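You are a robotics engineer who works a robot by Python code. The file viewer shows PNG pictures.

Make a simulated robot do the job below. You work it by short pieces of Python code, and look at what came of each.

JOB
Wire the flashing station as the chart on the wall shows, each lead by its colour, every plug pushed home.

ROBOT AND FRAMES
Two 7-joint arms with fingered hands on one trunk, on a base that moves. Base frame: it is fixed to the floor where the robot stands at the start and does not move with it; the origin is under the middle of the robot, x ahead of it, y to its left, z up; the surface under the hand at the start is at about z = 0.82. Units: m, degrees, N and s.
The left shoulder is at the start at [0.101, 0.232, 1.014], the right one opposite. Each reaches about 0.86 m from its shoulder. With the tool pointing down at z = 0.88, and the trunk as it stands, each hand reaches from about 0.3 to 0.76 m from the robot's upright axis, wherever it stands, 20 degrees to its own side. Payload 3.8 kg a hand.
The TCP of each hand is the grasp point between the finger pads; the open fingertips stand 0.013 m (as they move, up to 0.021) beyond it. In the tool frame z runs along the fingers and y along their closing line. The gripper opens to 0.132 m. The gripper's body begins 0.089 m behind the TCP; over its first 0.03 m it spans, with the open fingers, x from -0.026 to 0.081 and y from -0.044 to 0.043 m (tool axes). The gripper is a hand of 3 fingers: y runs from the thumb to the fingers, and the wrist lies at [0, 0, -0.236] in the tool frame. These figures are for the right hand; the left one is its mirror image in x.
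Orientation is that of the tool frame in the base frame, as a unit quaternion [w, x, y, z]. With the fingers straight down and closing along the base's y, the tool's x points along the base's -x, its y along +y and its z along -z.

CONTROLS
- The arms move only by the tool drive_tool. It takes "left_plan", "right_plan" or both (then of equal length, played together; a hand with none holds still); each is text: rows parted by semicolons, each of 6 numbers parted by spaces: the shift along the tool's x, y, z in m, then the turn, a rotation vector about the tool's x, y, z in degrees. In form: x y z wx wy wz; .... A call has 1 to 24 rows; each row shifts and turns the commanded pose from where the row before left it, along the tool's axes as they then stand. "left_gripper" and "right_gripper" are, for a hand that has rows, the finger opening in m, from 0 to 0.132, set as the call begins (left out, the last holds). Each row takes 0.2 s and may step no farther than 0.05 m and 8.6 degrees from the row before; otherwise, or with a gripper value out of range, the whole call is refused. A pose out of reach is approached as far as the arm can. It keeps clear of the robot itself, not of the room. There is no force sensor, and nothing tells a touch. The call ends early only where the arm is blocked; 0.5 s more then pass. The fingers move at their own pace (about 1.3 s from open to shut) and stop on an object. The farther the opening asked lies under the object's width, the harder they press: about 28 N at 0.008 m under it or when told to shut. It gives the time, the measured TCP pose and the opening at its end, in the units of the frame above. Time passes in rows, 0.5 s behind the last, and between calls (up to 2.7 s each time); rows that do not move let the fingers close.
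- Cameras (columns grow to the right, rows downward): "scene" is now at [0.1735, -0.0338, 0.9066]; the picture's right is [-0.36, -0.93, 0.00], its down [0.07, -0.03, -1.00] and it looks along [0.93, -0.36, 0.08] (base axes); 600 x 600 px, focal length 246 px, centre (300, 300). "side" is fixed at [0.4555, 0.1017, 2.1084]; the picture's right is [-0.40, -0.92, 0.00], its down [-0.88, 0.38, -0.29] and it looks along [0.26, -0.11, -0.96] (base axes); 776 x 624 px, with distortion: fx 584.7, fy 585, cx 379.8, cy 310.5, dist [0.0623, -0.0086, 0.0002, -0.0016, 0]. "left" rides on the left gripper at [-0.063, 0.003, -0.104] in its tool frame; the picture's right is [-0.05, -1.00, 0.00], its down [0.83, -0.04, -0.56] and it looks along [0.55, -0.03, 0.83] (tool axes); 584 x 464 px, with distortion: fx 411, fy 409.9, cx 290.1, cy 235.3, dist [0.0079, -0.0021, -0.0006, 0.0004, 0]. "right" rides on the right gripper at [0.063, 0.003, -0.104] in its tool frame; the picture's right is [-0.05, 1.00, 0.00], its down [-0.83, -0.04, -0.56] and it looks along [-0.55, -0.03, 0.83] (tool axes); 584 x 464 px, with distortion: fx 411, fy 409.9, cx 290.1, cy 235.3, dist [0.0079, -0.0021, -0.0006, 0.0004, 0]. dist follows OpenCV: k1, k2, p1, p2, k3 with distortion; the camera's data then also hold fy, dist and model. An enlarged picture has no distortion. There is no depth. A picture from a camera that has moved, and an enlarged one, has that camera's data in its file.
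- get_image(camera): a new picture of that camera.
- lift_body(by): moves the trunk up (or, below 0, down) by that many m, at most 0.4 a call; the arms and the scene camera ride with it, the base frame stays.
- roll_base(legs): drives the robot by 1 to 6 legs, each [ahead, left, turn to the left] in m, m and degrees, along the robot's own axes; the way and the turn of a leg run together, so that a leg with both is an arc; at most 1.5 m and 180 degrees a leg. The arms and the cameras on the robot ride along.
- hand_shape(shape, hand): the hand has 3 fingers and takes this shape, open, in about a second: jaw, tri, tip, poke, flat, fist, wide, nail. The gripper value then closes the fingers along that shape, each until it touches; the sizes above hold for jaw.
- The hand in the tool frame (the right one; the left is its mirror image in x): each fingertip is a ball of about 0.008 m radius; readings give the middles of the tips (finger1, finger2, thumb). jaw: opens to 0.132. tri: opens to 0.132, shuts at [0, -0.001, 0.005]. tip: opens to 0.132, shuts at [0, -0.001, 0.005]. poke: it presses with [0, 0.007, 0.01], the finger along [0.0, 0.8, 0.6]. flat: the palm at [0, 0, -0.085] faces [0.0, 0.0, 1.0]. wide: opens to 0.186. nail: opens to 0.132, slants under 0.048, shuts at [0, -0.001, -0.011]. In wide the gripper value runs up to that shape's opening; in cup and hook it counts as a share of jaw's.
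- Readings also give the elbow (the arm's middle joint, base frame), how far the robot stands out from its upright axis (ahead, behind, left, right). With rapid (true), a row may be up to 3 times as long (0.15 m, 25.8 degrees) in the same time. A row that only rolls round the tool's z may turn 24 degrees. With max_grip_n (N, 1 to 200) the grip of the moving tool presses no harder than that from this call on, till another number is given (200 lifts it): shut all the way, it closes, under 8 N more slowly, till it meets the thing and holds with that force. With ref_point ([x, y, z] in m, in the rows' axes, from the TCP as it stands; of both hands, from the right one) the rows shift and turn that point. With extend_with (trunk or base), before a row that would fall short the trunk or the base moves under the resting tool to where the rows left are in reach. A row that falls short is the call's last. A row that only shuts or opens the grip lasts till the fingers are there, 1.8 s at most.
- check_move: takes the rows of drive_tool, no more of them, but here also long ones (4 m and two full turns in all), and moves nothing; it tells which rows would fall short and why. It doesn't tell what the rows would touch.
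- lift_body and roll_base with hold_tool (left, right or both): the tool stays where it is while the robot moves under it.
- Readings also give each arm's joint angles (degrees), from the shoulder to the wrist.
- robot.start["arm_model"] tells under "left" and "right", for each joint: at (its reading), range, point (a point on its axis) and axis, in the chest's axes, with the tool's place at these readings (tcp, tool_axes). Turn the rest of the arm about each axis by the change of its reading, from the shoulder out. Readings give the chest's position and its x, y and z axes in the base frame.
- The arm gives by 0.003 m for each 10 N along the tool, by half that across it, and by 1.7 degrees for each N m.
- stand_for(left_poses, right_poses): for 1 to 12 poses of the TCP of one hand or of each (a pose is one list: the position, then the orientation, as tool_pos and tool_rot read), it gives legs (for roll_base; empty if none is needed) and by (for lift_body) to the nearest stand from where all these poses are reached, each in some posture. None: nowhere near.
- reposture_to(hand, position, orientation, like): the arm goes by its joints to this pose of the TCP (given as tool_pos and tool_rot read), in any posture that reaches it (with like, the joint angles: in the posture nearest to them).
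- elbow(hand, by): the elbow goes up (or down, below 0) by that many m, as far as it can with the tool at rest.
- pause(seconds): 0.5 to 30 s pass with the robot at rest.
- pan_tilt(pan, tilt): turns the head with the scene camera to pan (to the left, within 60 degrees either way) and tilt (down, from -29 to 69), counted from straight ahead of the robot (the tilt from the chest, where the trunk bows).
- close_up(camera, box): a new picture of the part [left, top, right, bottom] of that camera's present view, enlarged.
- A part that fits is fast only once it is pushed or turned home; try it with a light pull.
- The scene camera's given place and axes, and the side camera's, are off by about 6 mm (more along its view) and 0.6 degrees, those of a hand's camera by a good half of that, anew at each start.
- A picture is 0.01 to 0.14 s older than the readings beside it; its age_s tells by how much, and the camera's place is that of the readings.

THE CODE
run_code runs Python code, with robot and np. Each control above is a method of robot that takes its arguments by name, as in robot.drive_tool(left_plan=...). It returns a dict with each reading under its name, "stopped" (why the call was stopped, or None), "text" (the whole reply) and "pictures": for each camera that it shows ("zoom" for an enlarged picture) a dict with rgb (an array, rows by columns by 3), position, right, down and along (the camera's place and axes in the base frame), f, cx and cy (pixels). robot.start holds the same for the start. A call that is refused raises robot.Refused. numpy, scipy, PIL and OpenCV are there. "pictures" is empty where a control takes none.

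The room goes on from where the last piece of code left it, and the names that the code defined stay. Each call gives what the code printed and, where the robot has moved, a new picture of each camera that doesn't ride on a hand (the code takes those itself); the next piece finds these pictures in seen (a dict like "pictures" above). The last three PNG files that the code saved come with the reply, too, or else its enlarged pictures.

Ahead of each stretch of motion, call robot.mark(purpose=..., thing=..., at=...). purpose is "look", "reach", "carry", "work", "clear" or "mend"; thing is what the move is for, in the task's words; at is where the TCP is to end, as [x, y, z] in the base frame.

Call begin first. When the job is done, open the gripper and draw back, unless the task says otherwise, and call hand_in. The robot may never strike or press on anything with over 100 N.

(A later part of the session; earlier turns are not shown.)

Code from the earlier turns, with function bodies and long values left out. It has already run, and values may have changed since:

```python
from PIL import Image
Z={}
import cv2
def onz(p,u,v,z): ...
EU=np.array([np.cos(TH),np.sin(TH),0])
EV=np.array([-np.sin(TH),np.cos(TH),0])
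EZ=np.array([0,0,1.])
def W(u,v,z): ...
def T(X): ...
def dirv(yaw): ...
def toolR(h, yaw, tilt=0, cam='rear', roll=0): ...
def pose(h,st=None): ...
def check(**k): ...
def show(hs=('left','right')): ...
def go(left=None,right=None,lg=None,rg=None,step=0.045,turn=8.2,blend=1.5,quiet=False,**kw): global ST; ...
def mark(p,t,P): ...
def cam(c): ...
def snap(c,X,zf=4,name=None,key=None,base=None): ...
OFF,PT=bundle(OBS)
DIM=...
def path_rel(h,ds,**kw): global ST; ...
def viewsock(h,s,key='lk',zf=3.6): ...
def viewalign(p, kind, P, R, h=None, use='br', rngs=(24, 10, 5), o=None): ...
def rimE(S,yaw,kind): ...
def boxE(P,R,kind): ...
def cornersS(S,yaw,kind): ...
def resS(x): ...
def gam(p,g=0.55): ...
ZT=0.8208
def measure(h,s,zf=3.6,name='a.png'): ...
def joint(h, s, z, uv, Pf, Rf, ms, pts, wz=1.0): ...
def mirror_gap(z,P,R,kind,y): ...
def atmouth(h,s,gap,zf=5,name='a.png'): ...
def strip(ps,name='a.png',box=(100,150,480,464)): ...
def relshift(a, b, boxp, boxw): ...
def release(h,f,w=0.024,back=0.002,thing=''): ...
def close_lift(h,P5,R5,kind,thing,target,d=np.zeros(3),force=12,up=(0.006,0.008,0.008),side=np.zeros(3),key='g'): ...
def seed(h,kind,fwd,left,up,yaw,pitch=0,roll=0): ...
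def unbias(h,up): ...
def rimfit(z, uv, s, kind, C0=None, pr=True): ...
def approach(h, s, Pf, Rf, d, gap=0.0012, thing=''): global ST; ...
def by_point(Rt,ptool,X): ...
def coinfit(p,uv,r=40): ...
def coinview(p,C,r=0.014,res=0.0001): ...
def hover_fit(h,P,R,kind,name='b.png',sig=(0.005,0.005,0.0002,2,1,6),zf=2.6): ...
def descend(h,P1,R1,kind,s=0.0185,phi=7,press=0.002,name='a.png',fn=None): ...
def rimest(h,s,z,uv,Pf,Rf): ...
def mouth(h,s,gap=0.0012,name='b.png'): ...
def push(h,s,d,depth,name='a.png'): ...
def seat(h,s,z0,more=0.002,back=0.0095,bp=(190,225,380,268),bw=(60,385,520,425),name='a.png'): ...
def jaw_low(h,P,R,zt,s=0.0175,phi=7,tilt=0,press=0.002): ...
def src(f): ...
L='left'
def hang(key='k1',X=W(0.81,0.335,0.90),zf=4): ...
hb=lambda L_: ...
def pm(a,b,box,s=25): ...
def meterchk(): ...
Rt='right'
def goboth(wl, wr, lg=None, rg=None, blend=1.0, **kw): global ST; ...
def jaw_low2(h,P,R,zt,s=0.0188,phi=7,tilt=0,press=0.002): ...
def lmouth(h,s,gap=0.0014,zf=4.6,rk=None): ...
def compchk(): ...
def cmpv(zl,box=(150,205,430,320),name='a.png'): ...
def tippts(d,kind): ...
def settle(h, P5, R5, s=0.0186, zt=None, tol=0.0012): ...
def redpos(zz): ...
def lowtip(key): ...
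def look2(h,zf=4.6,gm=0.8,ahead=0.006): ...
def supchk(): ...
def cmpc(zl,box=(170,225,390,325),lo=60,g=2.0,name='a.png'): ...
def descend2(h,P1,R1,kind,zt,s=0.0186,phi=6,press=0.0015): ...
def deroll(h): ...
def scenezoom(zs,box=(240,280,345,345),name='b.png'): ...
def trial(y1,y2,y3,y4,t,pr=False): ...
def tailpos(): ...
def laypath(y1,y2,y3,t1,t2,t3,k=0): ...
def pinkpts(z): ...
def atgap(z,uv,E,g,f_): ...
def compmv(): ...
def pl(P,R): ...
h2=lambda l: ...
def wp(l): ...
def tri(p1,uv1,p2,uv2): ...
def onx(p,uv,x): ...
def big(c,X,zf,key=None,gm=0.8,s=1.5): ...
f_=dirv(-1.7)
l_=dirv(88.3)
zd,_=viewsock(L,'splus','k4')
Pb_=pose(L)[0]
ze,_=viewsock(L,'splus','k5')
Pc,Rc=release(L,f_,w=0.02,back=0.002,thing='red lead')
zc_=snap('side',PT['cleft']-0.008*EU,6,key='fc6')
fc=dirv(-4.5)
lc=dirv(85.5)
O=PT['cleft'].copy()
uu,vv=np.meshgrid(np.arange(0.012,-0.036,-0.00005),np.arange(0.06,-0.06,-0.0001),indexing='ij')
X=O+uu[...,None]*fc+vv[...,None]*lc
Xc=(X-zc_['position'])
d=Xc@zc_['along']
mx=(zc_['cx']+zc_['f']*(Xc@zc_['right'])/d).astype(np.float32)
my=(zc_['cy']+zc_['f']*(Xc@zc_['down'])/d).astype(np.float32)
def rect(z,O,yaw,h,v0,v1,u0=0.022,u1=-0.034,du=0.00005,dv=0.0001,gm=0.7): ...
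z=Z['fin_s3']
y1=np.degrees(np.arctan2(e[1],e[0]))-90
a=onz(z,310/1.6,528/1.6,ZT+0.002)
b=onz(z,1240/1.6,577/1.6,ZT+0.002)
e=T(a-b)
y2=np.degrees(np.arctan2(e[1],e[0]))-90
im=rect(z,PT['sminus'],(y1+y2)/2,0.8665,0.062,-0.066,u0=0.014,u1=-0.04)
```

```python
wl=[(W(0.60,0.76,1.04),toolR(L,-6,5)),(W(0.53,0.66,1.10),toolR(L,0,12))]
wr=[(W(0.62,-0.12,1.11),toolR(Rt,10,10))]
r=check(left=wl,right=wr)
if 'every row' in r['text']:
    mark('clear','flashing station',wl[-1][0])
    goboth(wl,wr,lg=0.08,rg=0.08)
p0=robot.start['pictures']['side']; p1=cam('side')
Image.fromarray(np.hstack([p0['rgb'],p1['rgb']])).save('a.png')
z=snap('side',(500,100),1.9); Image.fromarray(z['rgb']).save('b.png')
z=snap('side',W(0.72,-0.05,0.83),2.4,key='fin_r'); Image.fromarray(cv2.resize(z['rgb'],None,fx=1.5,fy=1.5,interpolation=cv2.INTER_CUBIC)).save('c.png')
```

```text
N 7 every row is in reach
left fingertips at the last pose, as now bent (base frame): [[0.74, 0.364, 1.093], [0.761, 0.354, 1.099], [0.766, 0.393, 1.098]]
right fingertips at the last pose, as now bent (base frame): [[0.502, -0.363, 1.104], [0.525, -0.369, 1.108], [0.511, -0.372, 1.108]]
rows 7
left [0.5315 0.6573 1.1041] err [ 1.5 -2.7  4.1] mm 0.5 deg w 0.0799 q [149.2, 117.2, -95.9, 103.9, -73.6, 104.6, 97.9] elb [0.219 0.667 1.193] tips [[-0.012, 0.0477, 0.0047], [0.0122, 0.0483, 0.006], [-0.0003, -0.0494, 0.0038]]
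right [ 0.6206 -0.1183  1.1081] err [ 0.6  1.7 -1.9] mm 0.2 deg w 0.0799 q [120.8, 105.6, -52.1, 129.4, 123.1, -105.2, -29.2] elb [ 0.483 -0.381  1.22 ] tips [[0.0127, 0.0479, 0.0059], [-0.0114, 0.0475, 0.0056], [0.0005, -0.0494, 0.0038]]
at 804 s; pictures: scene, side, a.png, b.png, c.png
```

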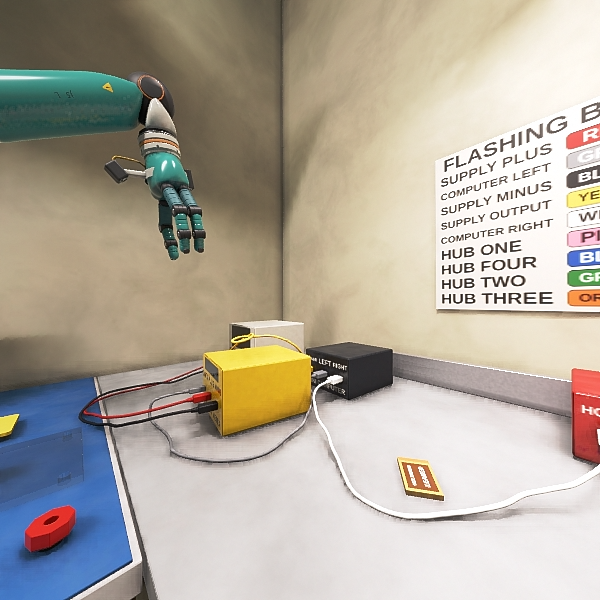

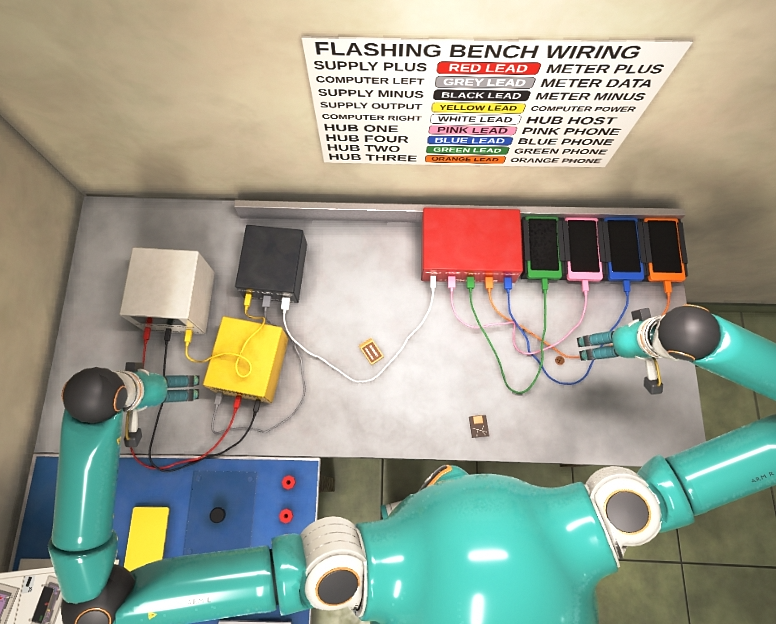

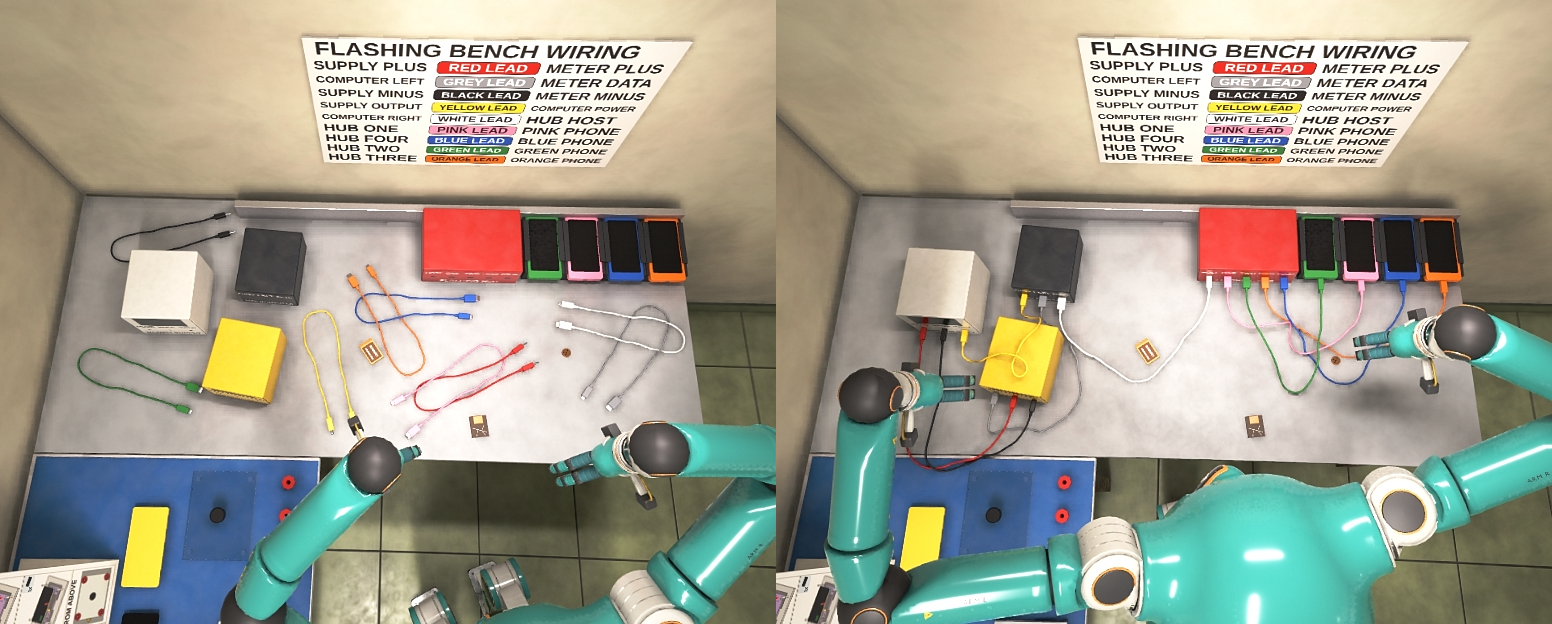

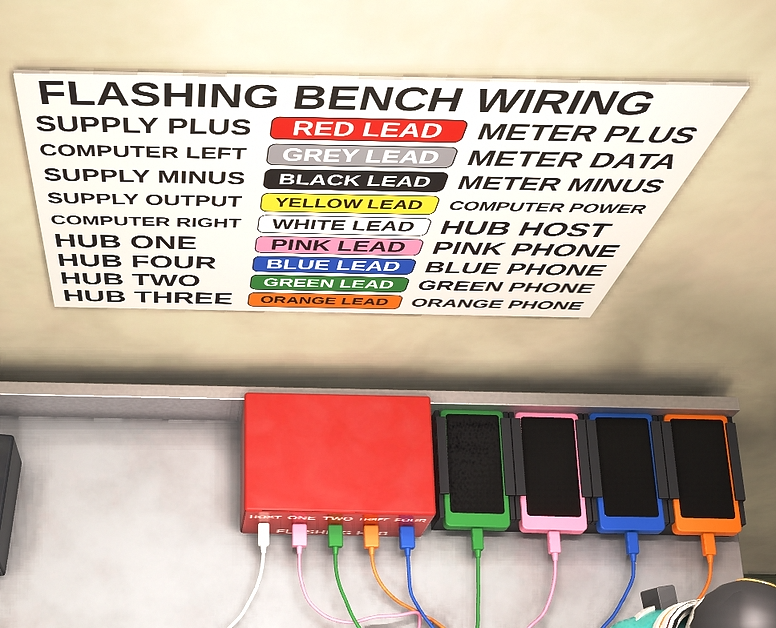

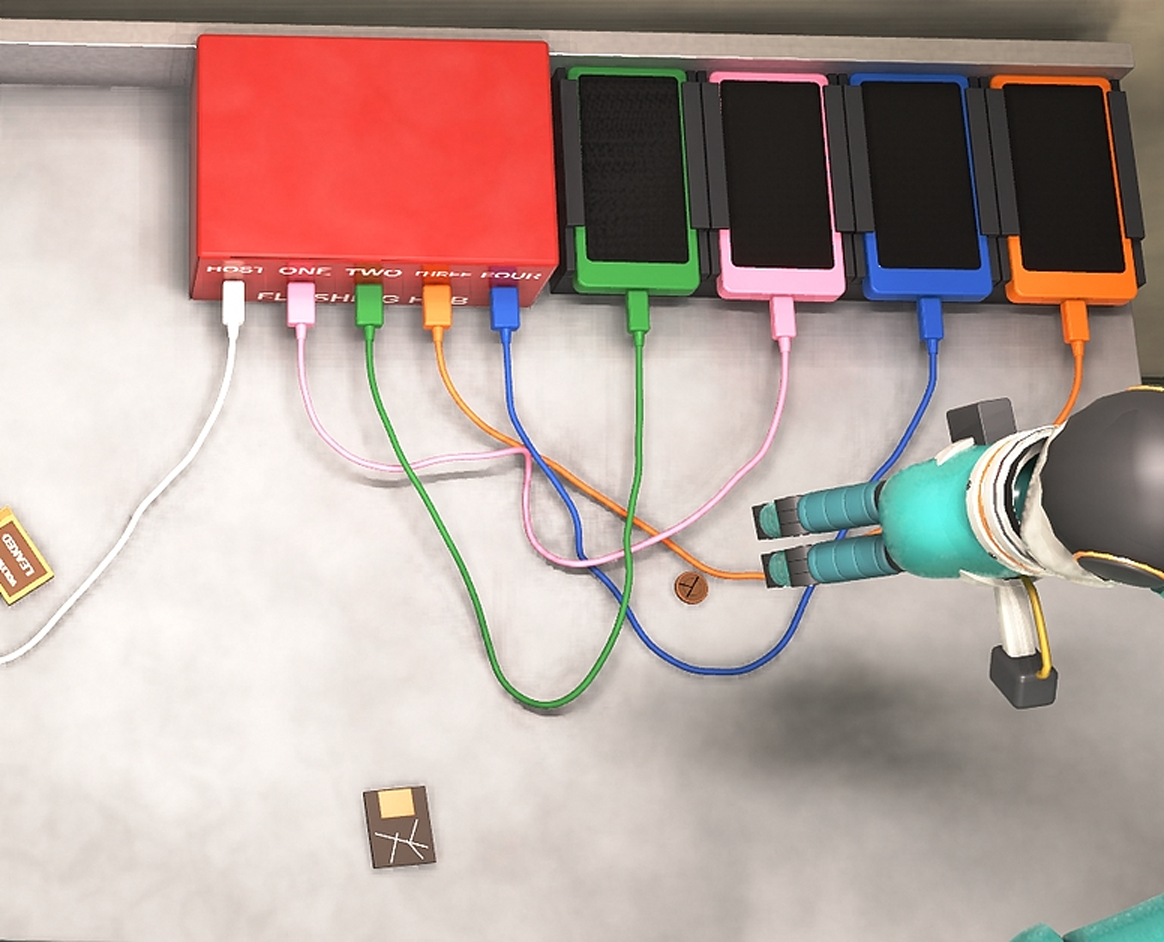

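```python
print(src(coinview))
z=snap('side',W(0.655,-0.115,0.823),6,key='coinF')
def topview(z,C,half=0.02,n=400,h=None):
    h=ZT+0.003 if h is None else h
    uu,vv=np.meshgrid(np.linspace(half,-half,n),np.linspace(half,-half,n),indexing='ij')
    X=W(C[0],C[1],h)+uu[...,None]*EU+vv[...,None]*EV; Xc=X-z['position']; d=Xc@z['along']
    return cv2.remap(z['rgb'],(z['cx']+z['f']*(Xc@z['right'])/d).astype(np.float32),(z['cy']+z['f']*(Xc@z['down'])/d).astype(np.float32),cv2.INTER_CUBIC)
c1=T(onz(p1,559.5,360.5,ZT+0.003)); c0=T(onz(p0,566.5,352.5,ZT+0.003)); print('coin start',c0.round(3),'now',c1.round(3),'moved',np.linalg.norm(c1-c0).round(4))
Image.fromarray(np.hstack([topview(Z['w1'],c0),topview(z,c1)])).save('a.png')
cr=lambda p,x,y: cv2.resize(p['rgb'][y-25:y+25,x-25:x+25],None,fx=6,fy=6,interpolation=cv2.INTER_CUBIC)
Image.fromarray(np.vstack([np.hstack([cr(p,372,351),cr(p,479,426),cr(p,563,356),cr(p,288,490),cr(p,218,514)]) for p in (p0,p1)])).save('b.png')
```

```text
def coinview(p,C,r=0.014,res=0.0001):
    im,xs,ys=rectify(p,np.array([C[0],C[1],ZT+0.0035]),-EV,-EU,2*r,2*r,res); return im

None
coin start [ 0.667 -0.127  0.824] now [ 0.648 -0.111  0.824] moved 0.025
at 804 s; pictures: a.png, b.png
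```

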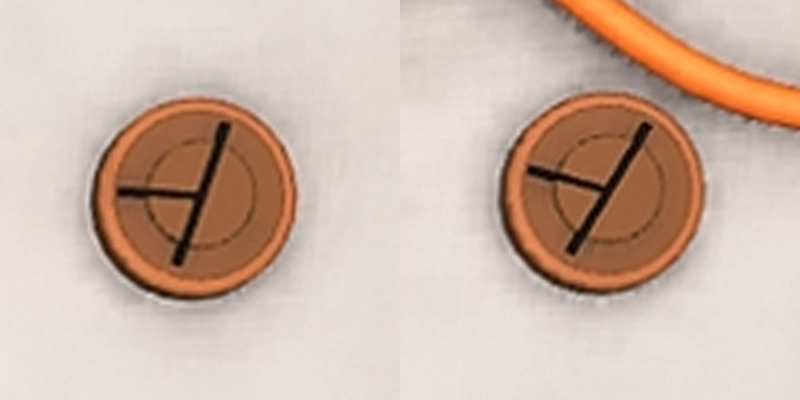

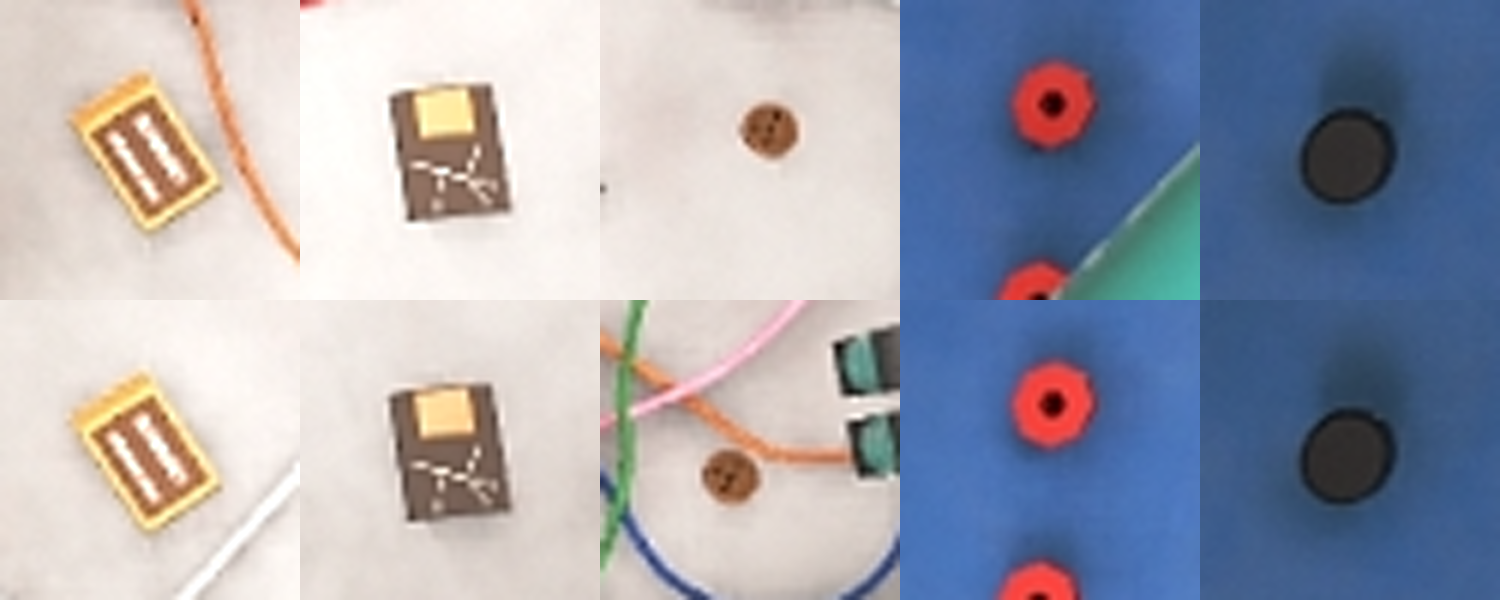

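Request:
hand_in()

```text
Handed in.
```

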